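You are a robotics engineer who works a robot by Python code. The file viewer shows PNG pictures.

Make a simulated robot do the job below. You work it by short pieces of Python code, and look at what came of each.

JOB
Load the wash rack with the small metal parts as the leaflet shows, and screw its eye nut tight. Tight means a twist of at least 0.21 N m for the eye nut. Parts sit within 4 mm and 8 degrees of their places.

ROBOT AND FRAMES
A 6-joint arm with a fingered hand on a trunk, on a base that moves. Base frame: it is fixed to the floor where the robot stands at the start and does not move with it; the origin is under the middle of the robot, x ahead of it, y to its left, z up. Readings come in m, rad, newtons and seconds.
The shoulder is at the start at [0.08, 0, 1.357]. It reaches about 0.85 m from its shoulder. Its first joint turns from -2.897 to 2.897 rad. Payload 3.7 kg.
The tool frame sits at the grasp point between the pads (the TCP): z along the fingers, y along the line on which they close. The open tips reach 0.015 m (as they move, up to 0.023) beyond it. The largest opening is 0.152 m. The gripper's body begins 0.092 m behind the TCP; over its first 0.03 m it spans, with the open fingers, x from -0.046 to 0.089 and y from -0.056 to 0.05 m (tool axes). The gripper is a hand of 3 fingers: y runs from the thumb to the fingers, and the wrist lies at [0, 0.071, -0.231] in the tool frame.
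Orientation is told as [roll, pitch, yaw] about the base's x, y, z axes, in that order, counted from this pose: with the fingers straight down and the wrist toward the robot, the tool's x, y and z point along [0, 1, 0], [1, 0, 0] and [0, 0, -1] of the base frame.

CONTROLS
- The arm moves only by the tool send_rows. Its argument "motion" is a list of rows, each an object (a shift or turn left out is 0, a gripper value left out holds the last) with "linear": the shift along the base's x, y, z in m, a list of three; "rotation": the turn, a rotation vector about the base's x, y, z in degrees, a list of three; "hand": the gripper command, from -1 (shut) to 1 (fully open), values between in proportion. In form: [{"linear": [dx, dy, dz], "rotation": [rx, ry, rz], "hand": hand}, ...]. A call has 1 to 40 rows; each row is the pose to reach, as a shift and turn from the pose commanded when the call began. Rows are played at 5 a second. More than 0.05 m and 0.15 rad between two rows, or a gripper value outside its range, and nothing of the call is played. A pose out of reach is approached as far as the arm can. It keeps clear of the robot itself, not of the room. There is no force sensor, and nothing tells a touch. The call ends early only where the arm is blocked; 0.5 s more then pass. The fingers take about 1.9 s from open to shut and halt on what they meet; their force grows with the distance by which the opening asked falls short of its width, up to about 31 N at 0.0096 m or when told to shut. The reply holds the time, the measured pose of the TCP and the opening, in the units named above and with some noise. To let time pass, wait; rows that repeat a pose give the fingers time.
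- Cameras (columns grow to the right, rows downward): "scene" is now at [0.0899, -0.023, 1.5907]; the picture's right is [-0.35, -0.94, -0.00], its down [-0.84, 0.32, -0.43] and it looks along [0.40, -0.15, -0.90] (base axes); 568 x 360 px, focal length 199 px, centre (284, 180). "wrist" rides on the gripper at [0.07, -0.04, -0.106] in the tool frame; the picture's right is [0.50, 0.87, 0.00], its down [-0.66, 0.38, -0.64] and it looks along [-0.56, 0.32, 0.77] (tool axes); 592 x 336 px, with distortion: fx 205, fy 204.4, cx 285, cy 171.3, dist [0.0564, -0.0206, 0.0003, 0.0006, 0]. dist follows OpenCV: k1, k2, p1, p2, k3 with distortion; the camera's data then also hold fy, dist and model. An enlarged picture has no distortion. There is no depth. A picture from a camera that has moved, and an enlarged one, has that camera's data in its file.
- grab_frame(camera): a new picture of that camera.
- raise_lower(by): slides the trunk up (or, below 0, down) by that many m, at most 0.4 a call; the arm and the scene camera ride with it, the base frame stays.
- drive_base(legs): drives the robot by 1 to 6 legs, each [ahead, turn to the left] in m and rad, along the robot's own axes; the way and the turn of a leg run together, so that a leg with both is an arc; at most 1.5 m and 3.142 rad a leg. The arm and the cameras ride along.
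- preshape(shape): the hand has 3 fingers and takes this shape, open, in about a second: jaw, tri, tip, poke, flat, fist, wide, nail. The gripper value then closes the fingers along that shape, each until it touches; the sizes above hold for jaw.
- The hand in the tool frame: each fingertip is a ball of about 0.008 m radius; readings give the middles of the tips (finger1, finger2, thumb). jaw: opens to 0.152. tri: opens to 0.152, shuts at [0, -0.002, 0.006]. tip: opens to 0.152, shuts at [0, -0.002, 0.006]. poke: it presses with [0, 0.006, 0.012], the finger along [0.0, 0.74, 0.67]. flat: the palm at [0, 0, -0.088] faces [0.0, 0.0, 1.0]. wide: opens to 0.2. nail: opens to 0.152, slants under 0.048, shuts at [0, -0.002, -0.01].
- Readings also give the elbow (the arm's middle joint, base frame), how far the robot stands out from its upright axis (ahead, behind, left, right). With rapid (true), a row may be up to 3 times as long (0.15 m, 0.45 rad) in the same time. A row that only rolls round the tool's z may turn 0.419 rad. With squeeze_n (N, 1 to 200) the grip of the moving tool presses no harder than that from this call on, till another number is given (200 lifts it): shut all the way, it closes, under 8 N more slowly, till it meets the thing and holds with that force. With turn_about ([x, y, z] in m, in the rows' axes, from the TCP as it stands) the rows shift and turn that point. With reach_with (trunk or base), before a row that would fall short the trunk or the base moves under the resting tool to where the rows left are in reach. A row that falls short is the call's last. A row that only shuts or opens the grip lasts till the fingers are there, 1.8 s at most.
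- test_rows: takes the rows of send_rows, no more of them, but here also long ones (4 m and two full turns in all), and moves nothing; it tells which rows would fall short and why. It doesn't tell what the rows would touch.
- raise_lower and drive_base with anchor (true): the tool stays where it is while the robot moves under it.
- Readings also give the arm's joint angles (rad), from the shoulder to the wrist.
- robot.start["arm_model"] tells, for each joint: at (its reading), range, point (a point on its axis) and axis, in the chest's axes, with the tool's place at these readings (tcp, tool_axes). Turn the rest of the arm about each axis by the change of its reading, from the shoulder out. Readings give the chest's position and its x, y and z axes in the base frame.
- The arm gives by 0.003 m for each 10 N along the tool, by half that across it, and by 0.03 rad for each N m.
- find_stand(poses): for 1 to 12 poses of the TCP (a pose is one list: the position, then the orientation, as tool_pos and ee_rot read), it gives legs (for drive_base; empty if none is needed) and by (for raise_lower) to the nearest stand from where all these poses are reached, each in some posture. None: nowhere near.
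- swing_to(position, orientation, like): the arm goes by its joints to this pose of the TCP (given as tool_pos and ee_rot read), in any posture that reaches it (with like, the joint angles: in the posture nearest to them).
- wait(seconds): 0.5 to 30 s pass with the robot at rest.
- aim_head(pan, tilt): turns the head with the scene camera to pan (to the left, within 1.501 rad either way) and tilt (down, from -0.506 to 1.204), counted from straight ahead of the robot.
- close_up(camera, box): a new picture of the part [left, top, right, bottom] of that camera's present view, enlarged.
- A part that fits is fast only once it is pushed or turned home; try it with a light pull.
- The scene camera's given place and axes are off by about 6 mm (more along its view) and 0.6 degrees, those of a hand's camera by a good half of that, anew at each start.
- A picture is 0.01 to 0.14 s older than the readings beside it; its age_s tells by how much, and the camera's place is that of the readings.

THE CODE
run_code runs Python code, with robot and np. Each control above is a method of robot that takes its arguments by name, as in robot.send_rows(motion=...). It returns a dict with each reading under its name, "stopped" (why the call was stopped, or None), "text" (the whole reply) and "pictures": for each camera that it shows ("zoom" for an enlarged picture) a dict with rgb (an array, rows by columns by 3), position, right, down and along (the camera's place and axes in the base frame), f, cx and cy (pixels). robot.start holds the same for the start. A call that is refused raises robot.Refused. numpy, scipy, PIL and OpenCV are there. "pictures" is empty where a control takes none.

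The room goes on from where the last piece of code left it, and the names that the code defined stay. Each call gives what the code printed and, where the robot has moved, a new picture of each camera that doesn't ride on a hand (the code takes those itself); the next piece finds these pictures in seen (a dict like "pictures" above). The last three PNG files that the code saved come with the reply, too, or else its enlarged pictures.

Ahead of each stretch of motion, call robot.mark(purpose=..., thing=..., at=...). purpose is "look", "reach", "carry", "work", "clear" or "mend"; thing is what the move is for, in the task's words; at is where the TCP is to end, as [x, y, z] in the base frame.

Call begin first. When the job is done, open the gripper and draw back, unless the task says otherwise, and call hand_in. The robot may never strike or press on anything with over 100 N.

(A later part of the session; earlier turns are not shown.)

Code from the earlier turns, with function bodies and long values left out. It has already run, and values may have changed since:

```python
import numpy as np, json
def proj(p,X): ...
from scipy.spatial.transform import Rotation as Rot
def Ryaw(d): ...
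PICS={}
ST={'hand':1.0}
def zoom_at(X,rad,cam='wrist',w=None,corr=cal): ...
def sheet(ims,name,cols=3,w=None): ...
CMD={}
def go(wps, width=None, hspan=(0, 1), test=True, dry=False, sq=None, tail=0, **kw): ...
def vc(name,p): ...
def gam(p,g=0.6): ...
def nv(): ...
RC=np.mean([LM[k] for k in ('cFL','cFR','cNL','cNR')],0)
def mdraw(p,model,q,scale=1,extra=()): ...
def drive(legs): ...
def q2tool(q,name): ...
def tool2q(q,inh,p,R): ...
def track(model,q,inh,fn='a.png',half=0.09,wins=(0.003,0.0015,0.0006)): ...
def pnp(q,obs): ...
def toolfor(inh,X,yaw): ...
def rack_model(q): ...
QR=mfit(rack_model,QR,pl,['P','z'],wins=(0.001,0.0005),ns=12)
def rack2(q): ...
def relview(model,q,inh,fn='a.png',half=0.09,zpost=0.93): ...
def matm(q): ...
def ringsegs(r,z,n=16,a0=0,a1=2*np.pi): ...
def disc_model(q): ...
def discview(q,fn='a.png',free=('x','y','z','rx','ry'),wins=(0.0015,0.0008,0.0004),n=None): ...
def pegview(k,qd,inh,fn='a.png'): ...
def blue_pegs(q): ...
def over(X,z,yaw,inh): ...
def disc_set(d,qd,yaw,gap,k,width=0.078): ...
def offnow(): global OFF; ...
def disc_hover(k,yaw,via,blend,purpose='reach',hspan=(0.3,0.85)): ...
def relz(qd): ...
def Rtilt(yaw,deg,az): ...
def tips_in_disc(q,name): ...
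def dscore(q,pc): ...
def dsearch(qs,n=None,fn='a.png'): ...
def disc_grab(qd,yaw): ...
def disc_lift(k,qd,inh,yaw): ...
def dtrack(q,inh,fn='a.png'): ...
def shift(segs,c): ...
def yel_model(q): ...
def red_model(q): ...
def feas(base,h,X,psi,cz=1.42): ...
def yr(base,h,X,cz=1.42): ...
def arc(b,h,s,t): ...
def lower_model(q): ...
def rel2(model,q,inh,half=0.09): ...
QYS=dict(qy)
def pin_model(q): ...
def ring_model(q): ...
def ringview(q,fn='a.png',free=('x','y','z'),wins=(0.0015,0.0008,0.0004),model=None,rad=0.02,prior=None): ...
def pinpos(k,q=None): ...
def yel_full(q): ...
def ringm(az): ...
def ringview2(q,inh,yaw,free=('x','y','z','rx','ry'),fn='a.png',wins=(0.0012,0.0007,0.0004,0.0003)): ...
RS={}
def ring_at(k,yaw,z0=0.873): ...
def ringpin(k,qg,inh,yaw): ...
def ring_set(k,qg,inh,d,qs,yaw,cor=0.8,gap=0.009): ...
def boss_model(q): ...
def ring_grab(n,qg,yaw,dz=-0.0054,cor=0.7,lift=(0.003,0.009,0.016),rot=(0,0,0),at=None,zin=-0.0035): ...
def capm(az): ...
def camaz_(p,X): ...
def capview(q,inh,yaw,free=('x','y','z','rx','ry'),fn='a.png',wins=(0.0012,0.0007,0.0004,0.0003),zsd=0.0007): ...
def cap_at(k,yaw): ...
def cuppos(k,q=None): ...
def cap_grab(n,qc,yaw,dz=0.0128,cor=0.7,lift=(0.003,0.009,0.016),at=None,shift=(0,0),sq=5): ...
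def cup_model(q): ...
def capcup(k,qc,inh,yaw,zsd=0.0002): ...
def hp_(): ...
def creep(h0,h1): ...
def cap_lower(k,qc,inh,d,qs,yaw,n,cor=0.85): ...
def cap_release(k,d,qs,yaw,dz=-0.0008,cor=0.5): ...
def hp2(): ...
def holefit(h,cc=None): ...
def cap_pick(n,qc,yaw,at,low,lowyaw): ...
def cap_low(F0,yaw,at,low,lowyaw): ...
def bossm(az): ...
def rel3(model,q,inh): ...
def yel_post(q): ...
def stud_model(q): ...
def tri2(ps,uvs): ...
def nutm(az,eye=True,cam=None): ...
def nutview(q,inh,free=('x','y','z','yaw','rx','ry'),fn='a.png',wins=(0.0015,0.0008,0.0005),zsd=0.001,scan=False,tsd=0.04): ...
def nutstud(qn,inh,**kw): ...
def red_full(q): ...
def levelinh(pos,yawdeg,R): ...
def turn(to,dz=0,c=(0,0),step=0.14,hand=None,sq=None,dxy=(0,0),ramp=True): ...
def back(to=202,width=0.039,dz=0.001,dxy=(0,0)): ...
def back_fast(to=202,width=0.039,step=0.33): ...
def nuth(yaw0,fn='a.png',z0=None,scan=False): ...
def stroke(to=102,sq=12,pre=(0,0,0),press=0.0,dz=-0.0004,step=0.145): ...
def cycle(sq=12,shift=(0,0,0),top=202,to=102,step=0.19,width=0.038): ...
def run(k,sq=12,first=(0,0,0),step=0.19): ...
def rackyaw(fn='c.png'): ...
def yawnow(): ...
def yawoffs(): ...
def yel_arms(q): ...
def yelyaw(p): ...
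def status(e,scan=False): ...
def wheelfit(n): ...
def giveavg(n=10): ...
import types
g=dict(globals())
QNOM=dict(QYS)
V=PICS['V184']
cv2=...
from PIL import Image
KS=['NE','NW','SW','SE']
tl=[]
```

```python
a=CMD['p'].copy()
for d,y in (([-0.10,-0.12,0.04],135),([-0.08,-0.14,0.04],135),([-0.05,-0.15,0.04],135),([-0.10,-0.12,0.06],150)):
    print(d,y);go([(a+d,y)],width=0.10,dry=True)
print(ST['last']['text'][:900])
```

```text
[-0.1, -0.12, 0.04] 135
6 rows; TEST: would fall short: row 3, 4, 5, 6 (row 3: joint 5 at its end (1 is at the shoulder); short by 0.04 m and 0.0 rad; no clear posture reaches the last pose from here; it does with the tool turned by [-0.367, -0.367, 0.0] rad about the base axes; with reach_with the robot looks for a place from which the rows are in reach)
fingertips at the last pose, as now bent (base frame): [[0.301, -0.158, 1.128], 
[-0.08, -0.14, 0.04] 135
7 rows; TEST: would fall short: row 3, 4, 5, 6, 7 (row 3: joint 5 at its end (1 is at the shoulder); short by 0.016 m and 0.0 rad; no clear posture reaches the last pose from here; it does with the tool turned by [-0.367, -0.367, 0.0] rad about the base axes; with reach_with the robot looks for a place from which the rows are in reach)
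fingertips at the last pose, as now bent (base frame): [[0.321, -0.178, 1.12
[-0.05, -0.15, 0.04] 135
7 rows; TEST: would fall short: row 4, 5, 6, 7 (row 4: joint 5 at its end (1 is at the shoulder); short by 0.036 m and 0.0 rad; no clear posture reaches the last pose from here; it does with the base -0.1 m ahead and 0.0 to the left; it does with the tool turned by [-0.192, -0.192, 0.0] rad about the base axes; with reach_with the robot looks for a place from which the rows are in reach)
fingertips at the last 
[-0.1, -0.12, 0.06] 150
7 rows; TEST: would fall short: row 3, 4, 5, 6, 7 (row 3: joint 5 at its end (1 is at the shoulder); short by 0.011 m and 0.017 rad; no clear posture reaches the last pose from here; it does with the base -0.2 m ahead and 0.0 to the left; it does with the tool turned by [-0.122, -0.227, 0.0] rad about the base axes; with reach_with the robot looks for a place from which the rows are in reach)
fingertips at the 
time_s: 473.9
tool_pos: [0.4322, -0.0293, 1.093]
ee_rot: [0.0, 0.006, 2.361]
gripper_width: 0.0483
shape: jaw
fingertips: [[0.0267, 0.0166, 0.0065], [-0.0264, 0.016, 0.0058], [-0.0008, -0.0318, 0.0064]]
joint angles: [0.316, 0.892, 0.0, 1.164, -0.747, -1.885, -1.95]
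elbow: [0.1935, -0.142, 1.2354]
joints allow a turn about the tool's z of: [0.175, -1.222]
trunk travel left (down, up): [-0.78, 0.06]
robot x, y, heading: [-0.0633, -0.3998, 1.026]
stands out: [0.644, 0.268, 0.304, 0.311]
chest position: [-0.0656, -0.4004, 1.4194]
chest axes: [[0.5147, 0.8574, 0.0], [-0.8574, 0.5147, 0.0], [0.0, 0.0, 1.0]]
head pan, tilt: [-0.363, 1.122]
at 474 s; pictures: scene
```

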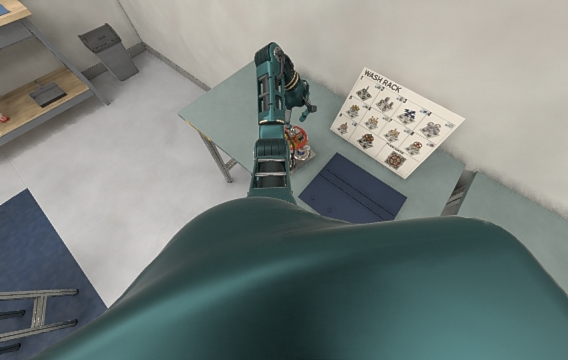

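```python
for d,y,lean in (([-0.06,-0.12,0.05],135,[-0.3,-0.3,0]),([-0.06,-0.12,0.05],145,[-0.25,-0.35,0]),([-0.08,-0.12,0.06],150,[-0.2,-0.4,0]),([-0.04,-0.14,0.05],140,[-0.25,-0.3,0])):
    R=Rot.from_rotvec(lean).as_matrix()@Ryaw(y)
    print(d,y,lean);go([(a+d,R)],width=0.10,dry=True)
```

```text
[-0.06, -0.12, 0.05] 135 [-0.3, -0.3, 0]
6 rows; TEST: every row is in reach
fingertips at the last pose, as now bent (base frame): [[0.344, -0.161, 1.132], [0.382, -0.122, 1.132], [0.394, -0.172, 1.152]]
[-0.06, -0.12, 0.05] 145 [-0.25, -0.35, 0]
6 rows; TEST: every row is in reach
fingertips at the last pose, as now bent (base frame): [[0.347, -0.165, 1.132], [0.377, -0.121, 1.132], [0.398, -0.168, 1.152]]
[-0.08, -0.12, 0.06] 150 [-0.2, -0.4, 0]
7 rows; TEST: every row is in reach
fingertips at the last pose, as now bent (base frame): [[0.328, -0.167, 1.141], [0.355, -0.12, 1.142], [0.379, -0.166, 1.163]]
[-0.04, -0.14, 0.05] 140 [-0.25, -0.3, 0]
6 rows; TEST: every row is in reach
fingertips at the last pose, as now bent (base frame): [[0.365, -0.183, 1.132], [0.399, -0.141, 1.132], [0.416, -0.19, 1.151]]
at 474 s; pictures: scene
```

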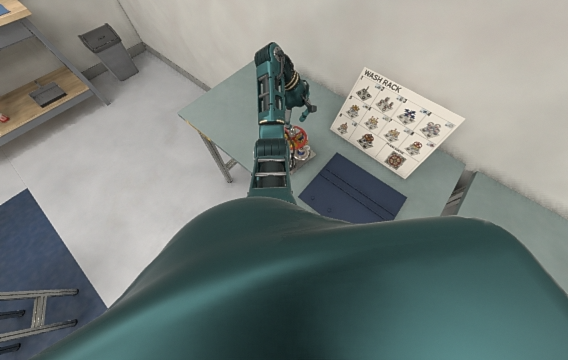

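```python
d=np.array([-0.06,-0.12,0.05]);R=Rot.from_rotvec([-0.3,-0.3,0]).as_matrix()@Ryaw(135)
robot.mark(purpose='clear',thing='eye nut',at=[float(x) for x in a+d])
go([(a+d,R)],width=0.12)
w=robot.grab_frame(camera='wrist')['pictures']['wrist']
z1=zoom_at([RC[0],RC[1],0.96],0.125,w=w)
s=robot.grab_frame(camera='scene')['pictures']['scene']
z2=robot.close_up(camera='scene',box=[250,115,345,175])['pictures']['zoom']
z3=robot.close_up(camera='scene',box=[300,60,490,185])['pictures']['zoom']
z4=robot.close_up(camera='scene',box=[200,90,440,240])['pictures']['zoom']
sheet([w['rgb']]+([gam(z1,0.85)['rgb']] if z1 is not None else []),'a.png',cols=1,w=1200)
sheet([z2['rgb'],z4['rgb']],'b.png',cols=1,w=1200)
sheet([z3['rgb']],'c.png',cols=1,w=1400)
```

```text
t 475.6 rows 6 stopped None | tcp [ 0.3709 -0.1505  1.1438] rpy [1.3000e-01 2.4450e+01 1.3543e+02] | off mm [-0.4  1.6 -2.3] | w 0.1095 chest 1.4194
    3 readings - cmd: [ 0.   2.  -1.2] [-0.5  1.7 -2.3] [-0.7  0.9 -3.3]
at 476 s; pictures: scene, a.png, b.png, c.png
```

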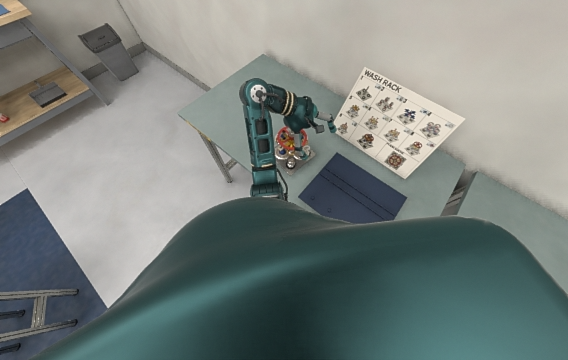

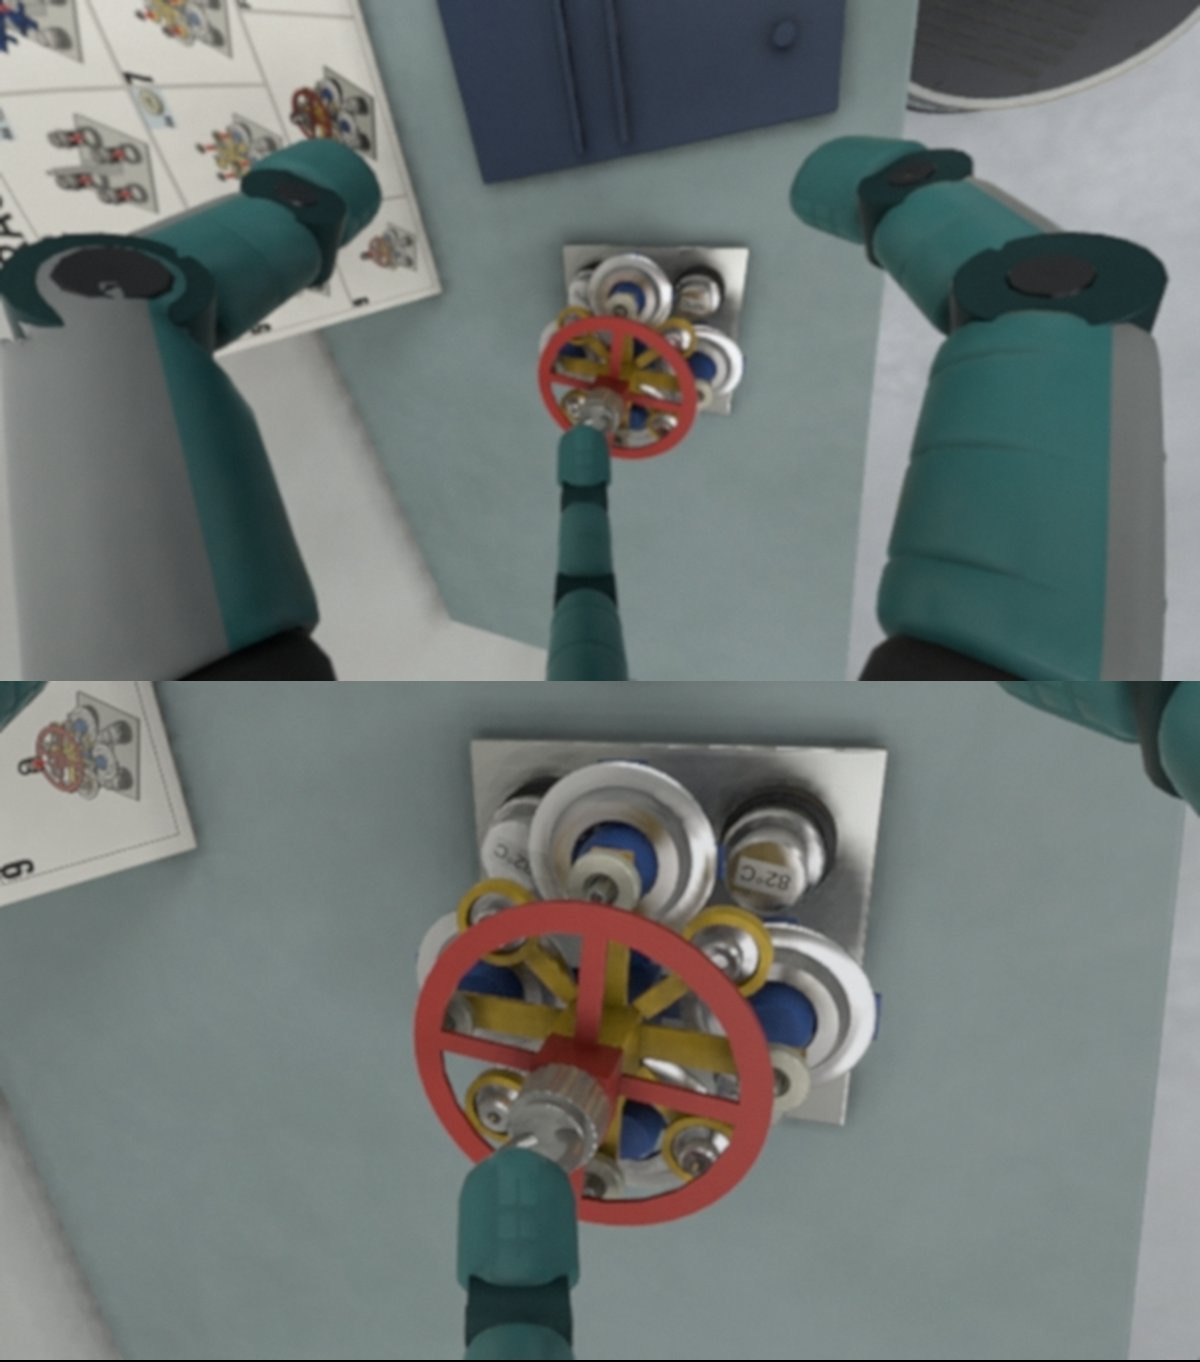

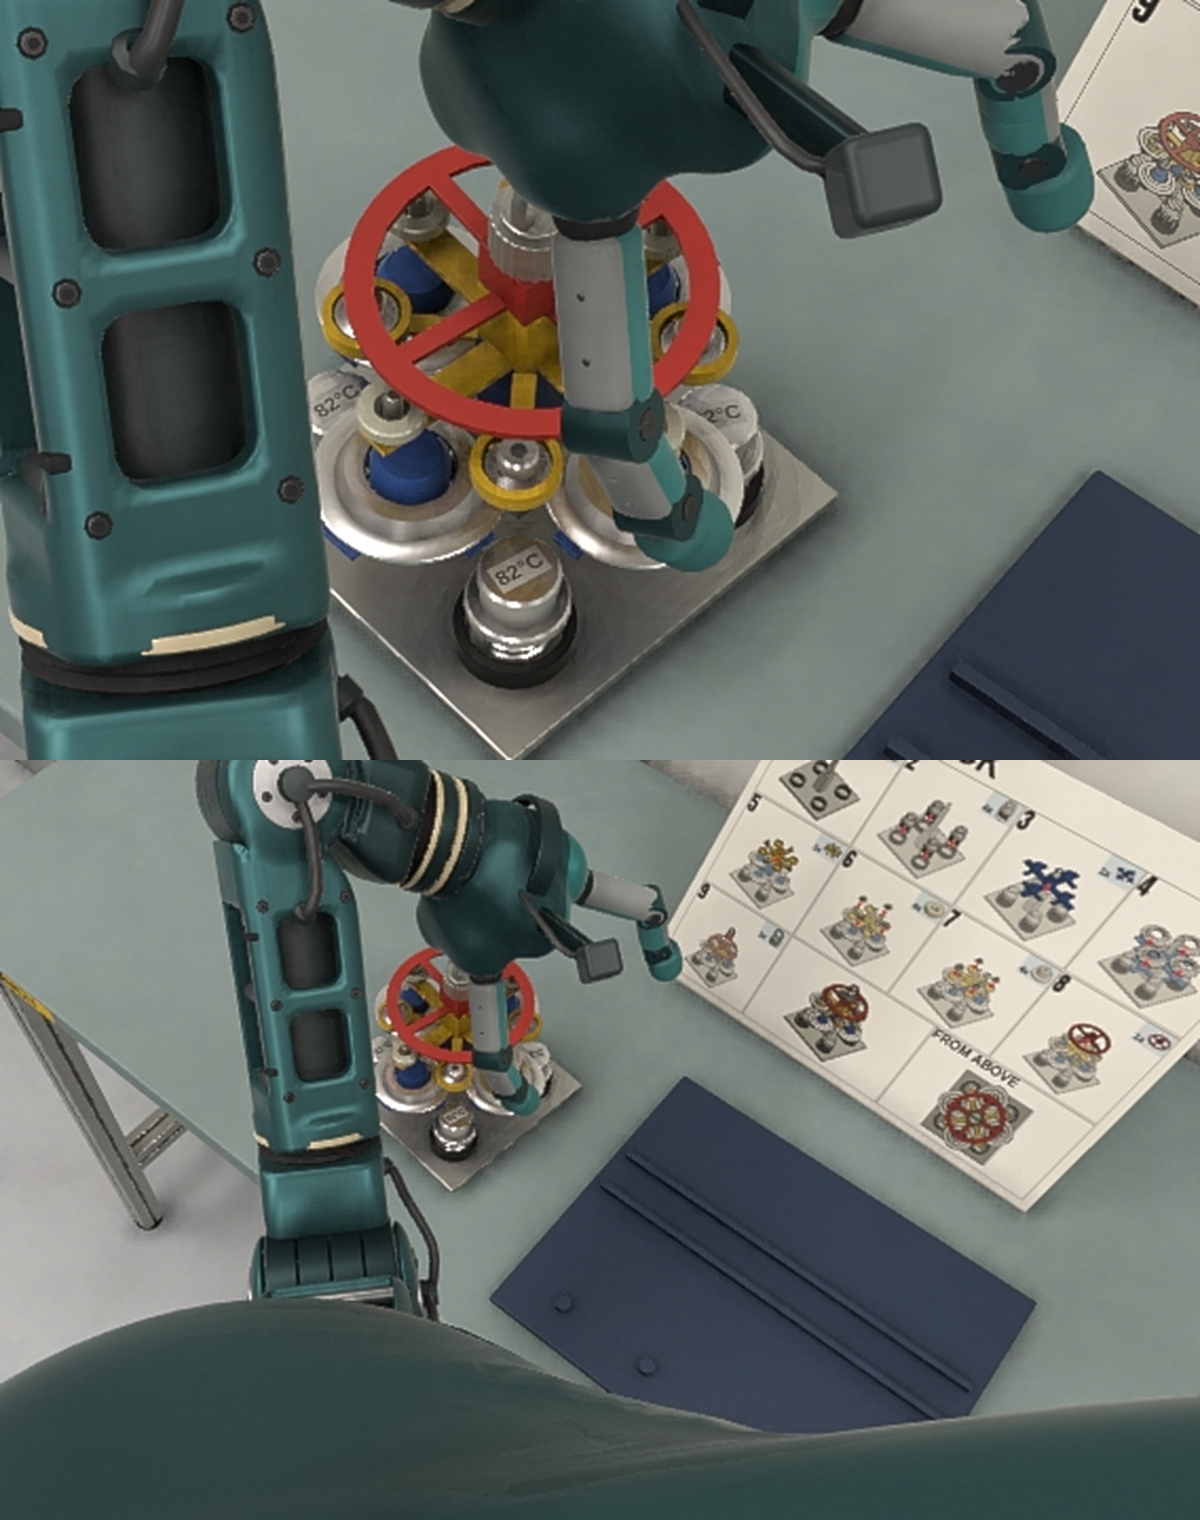

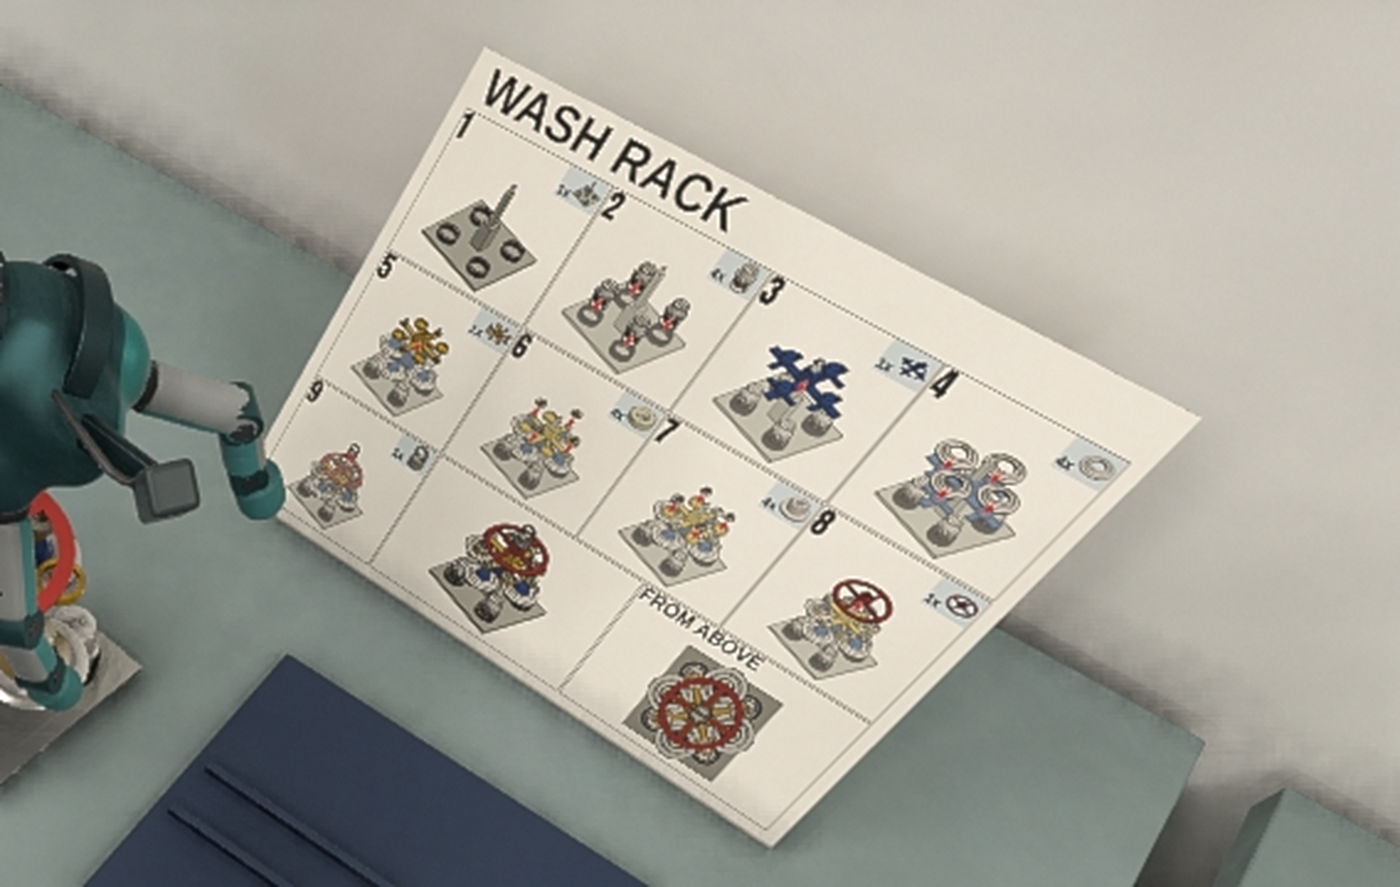

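Request:
hand_in()

```text
Handed in.
```

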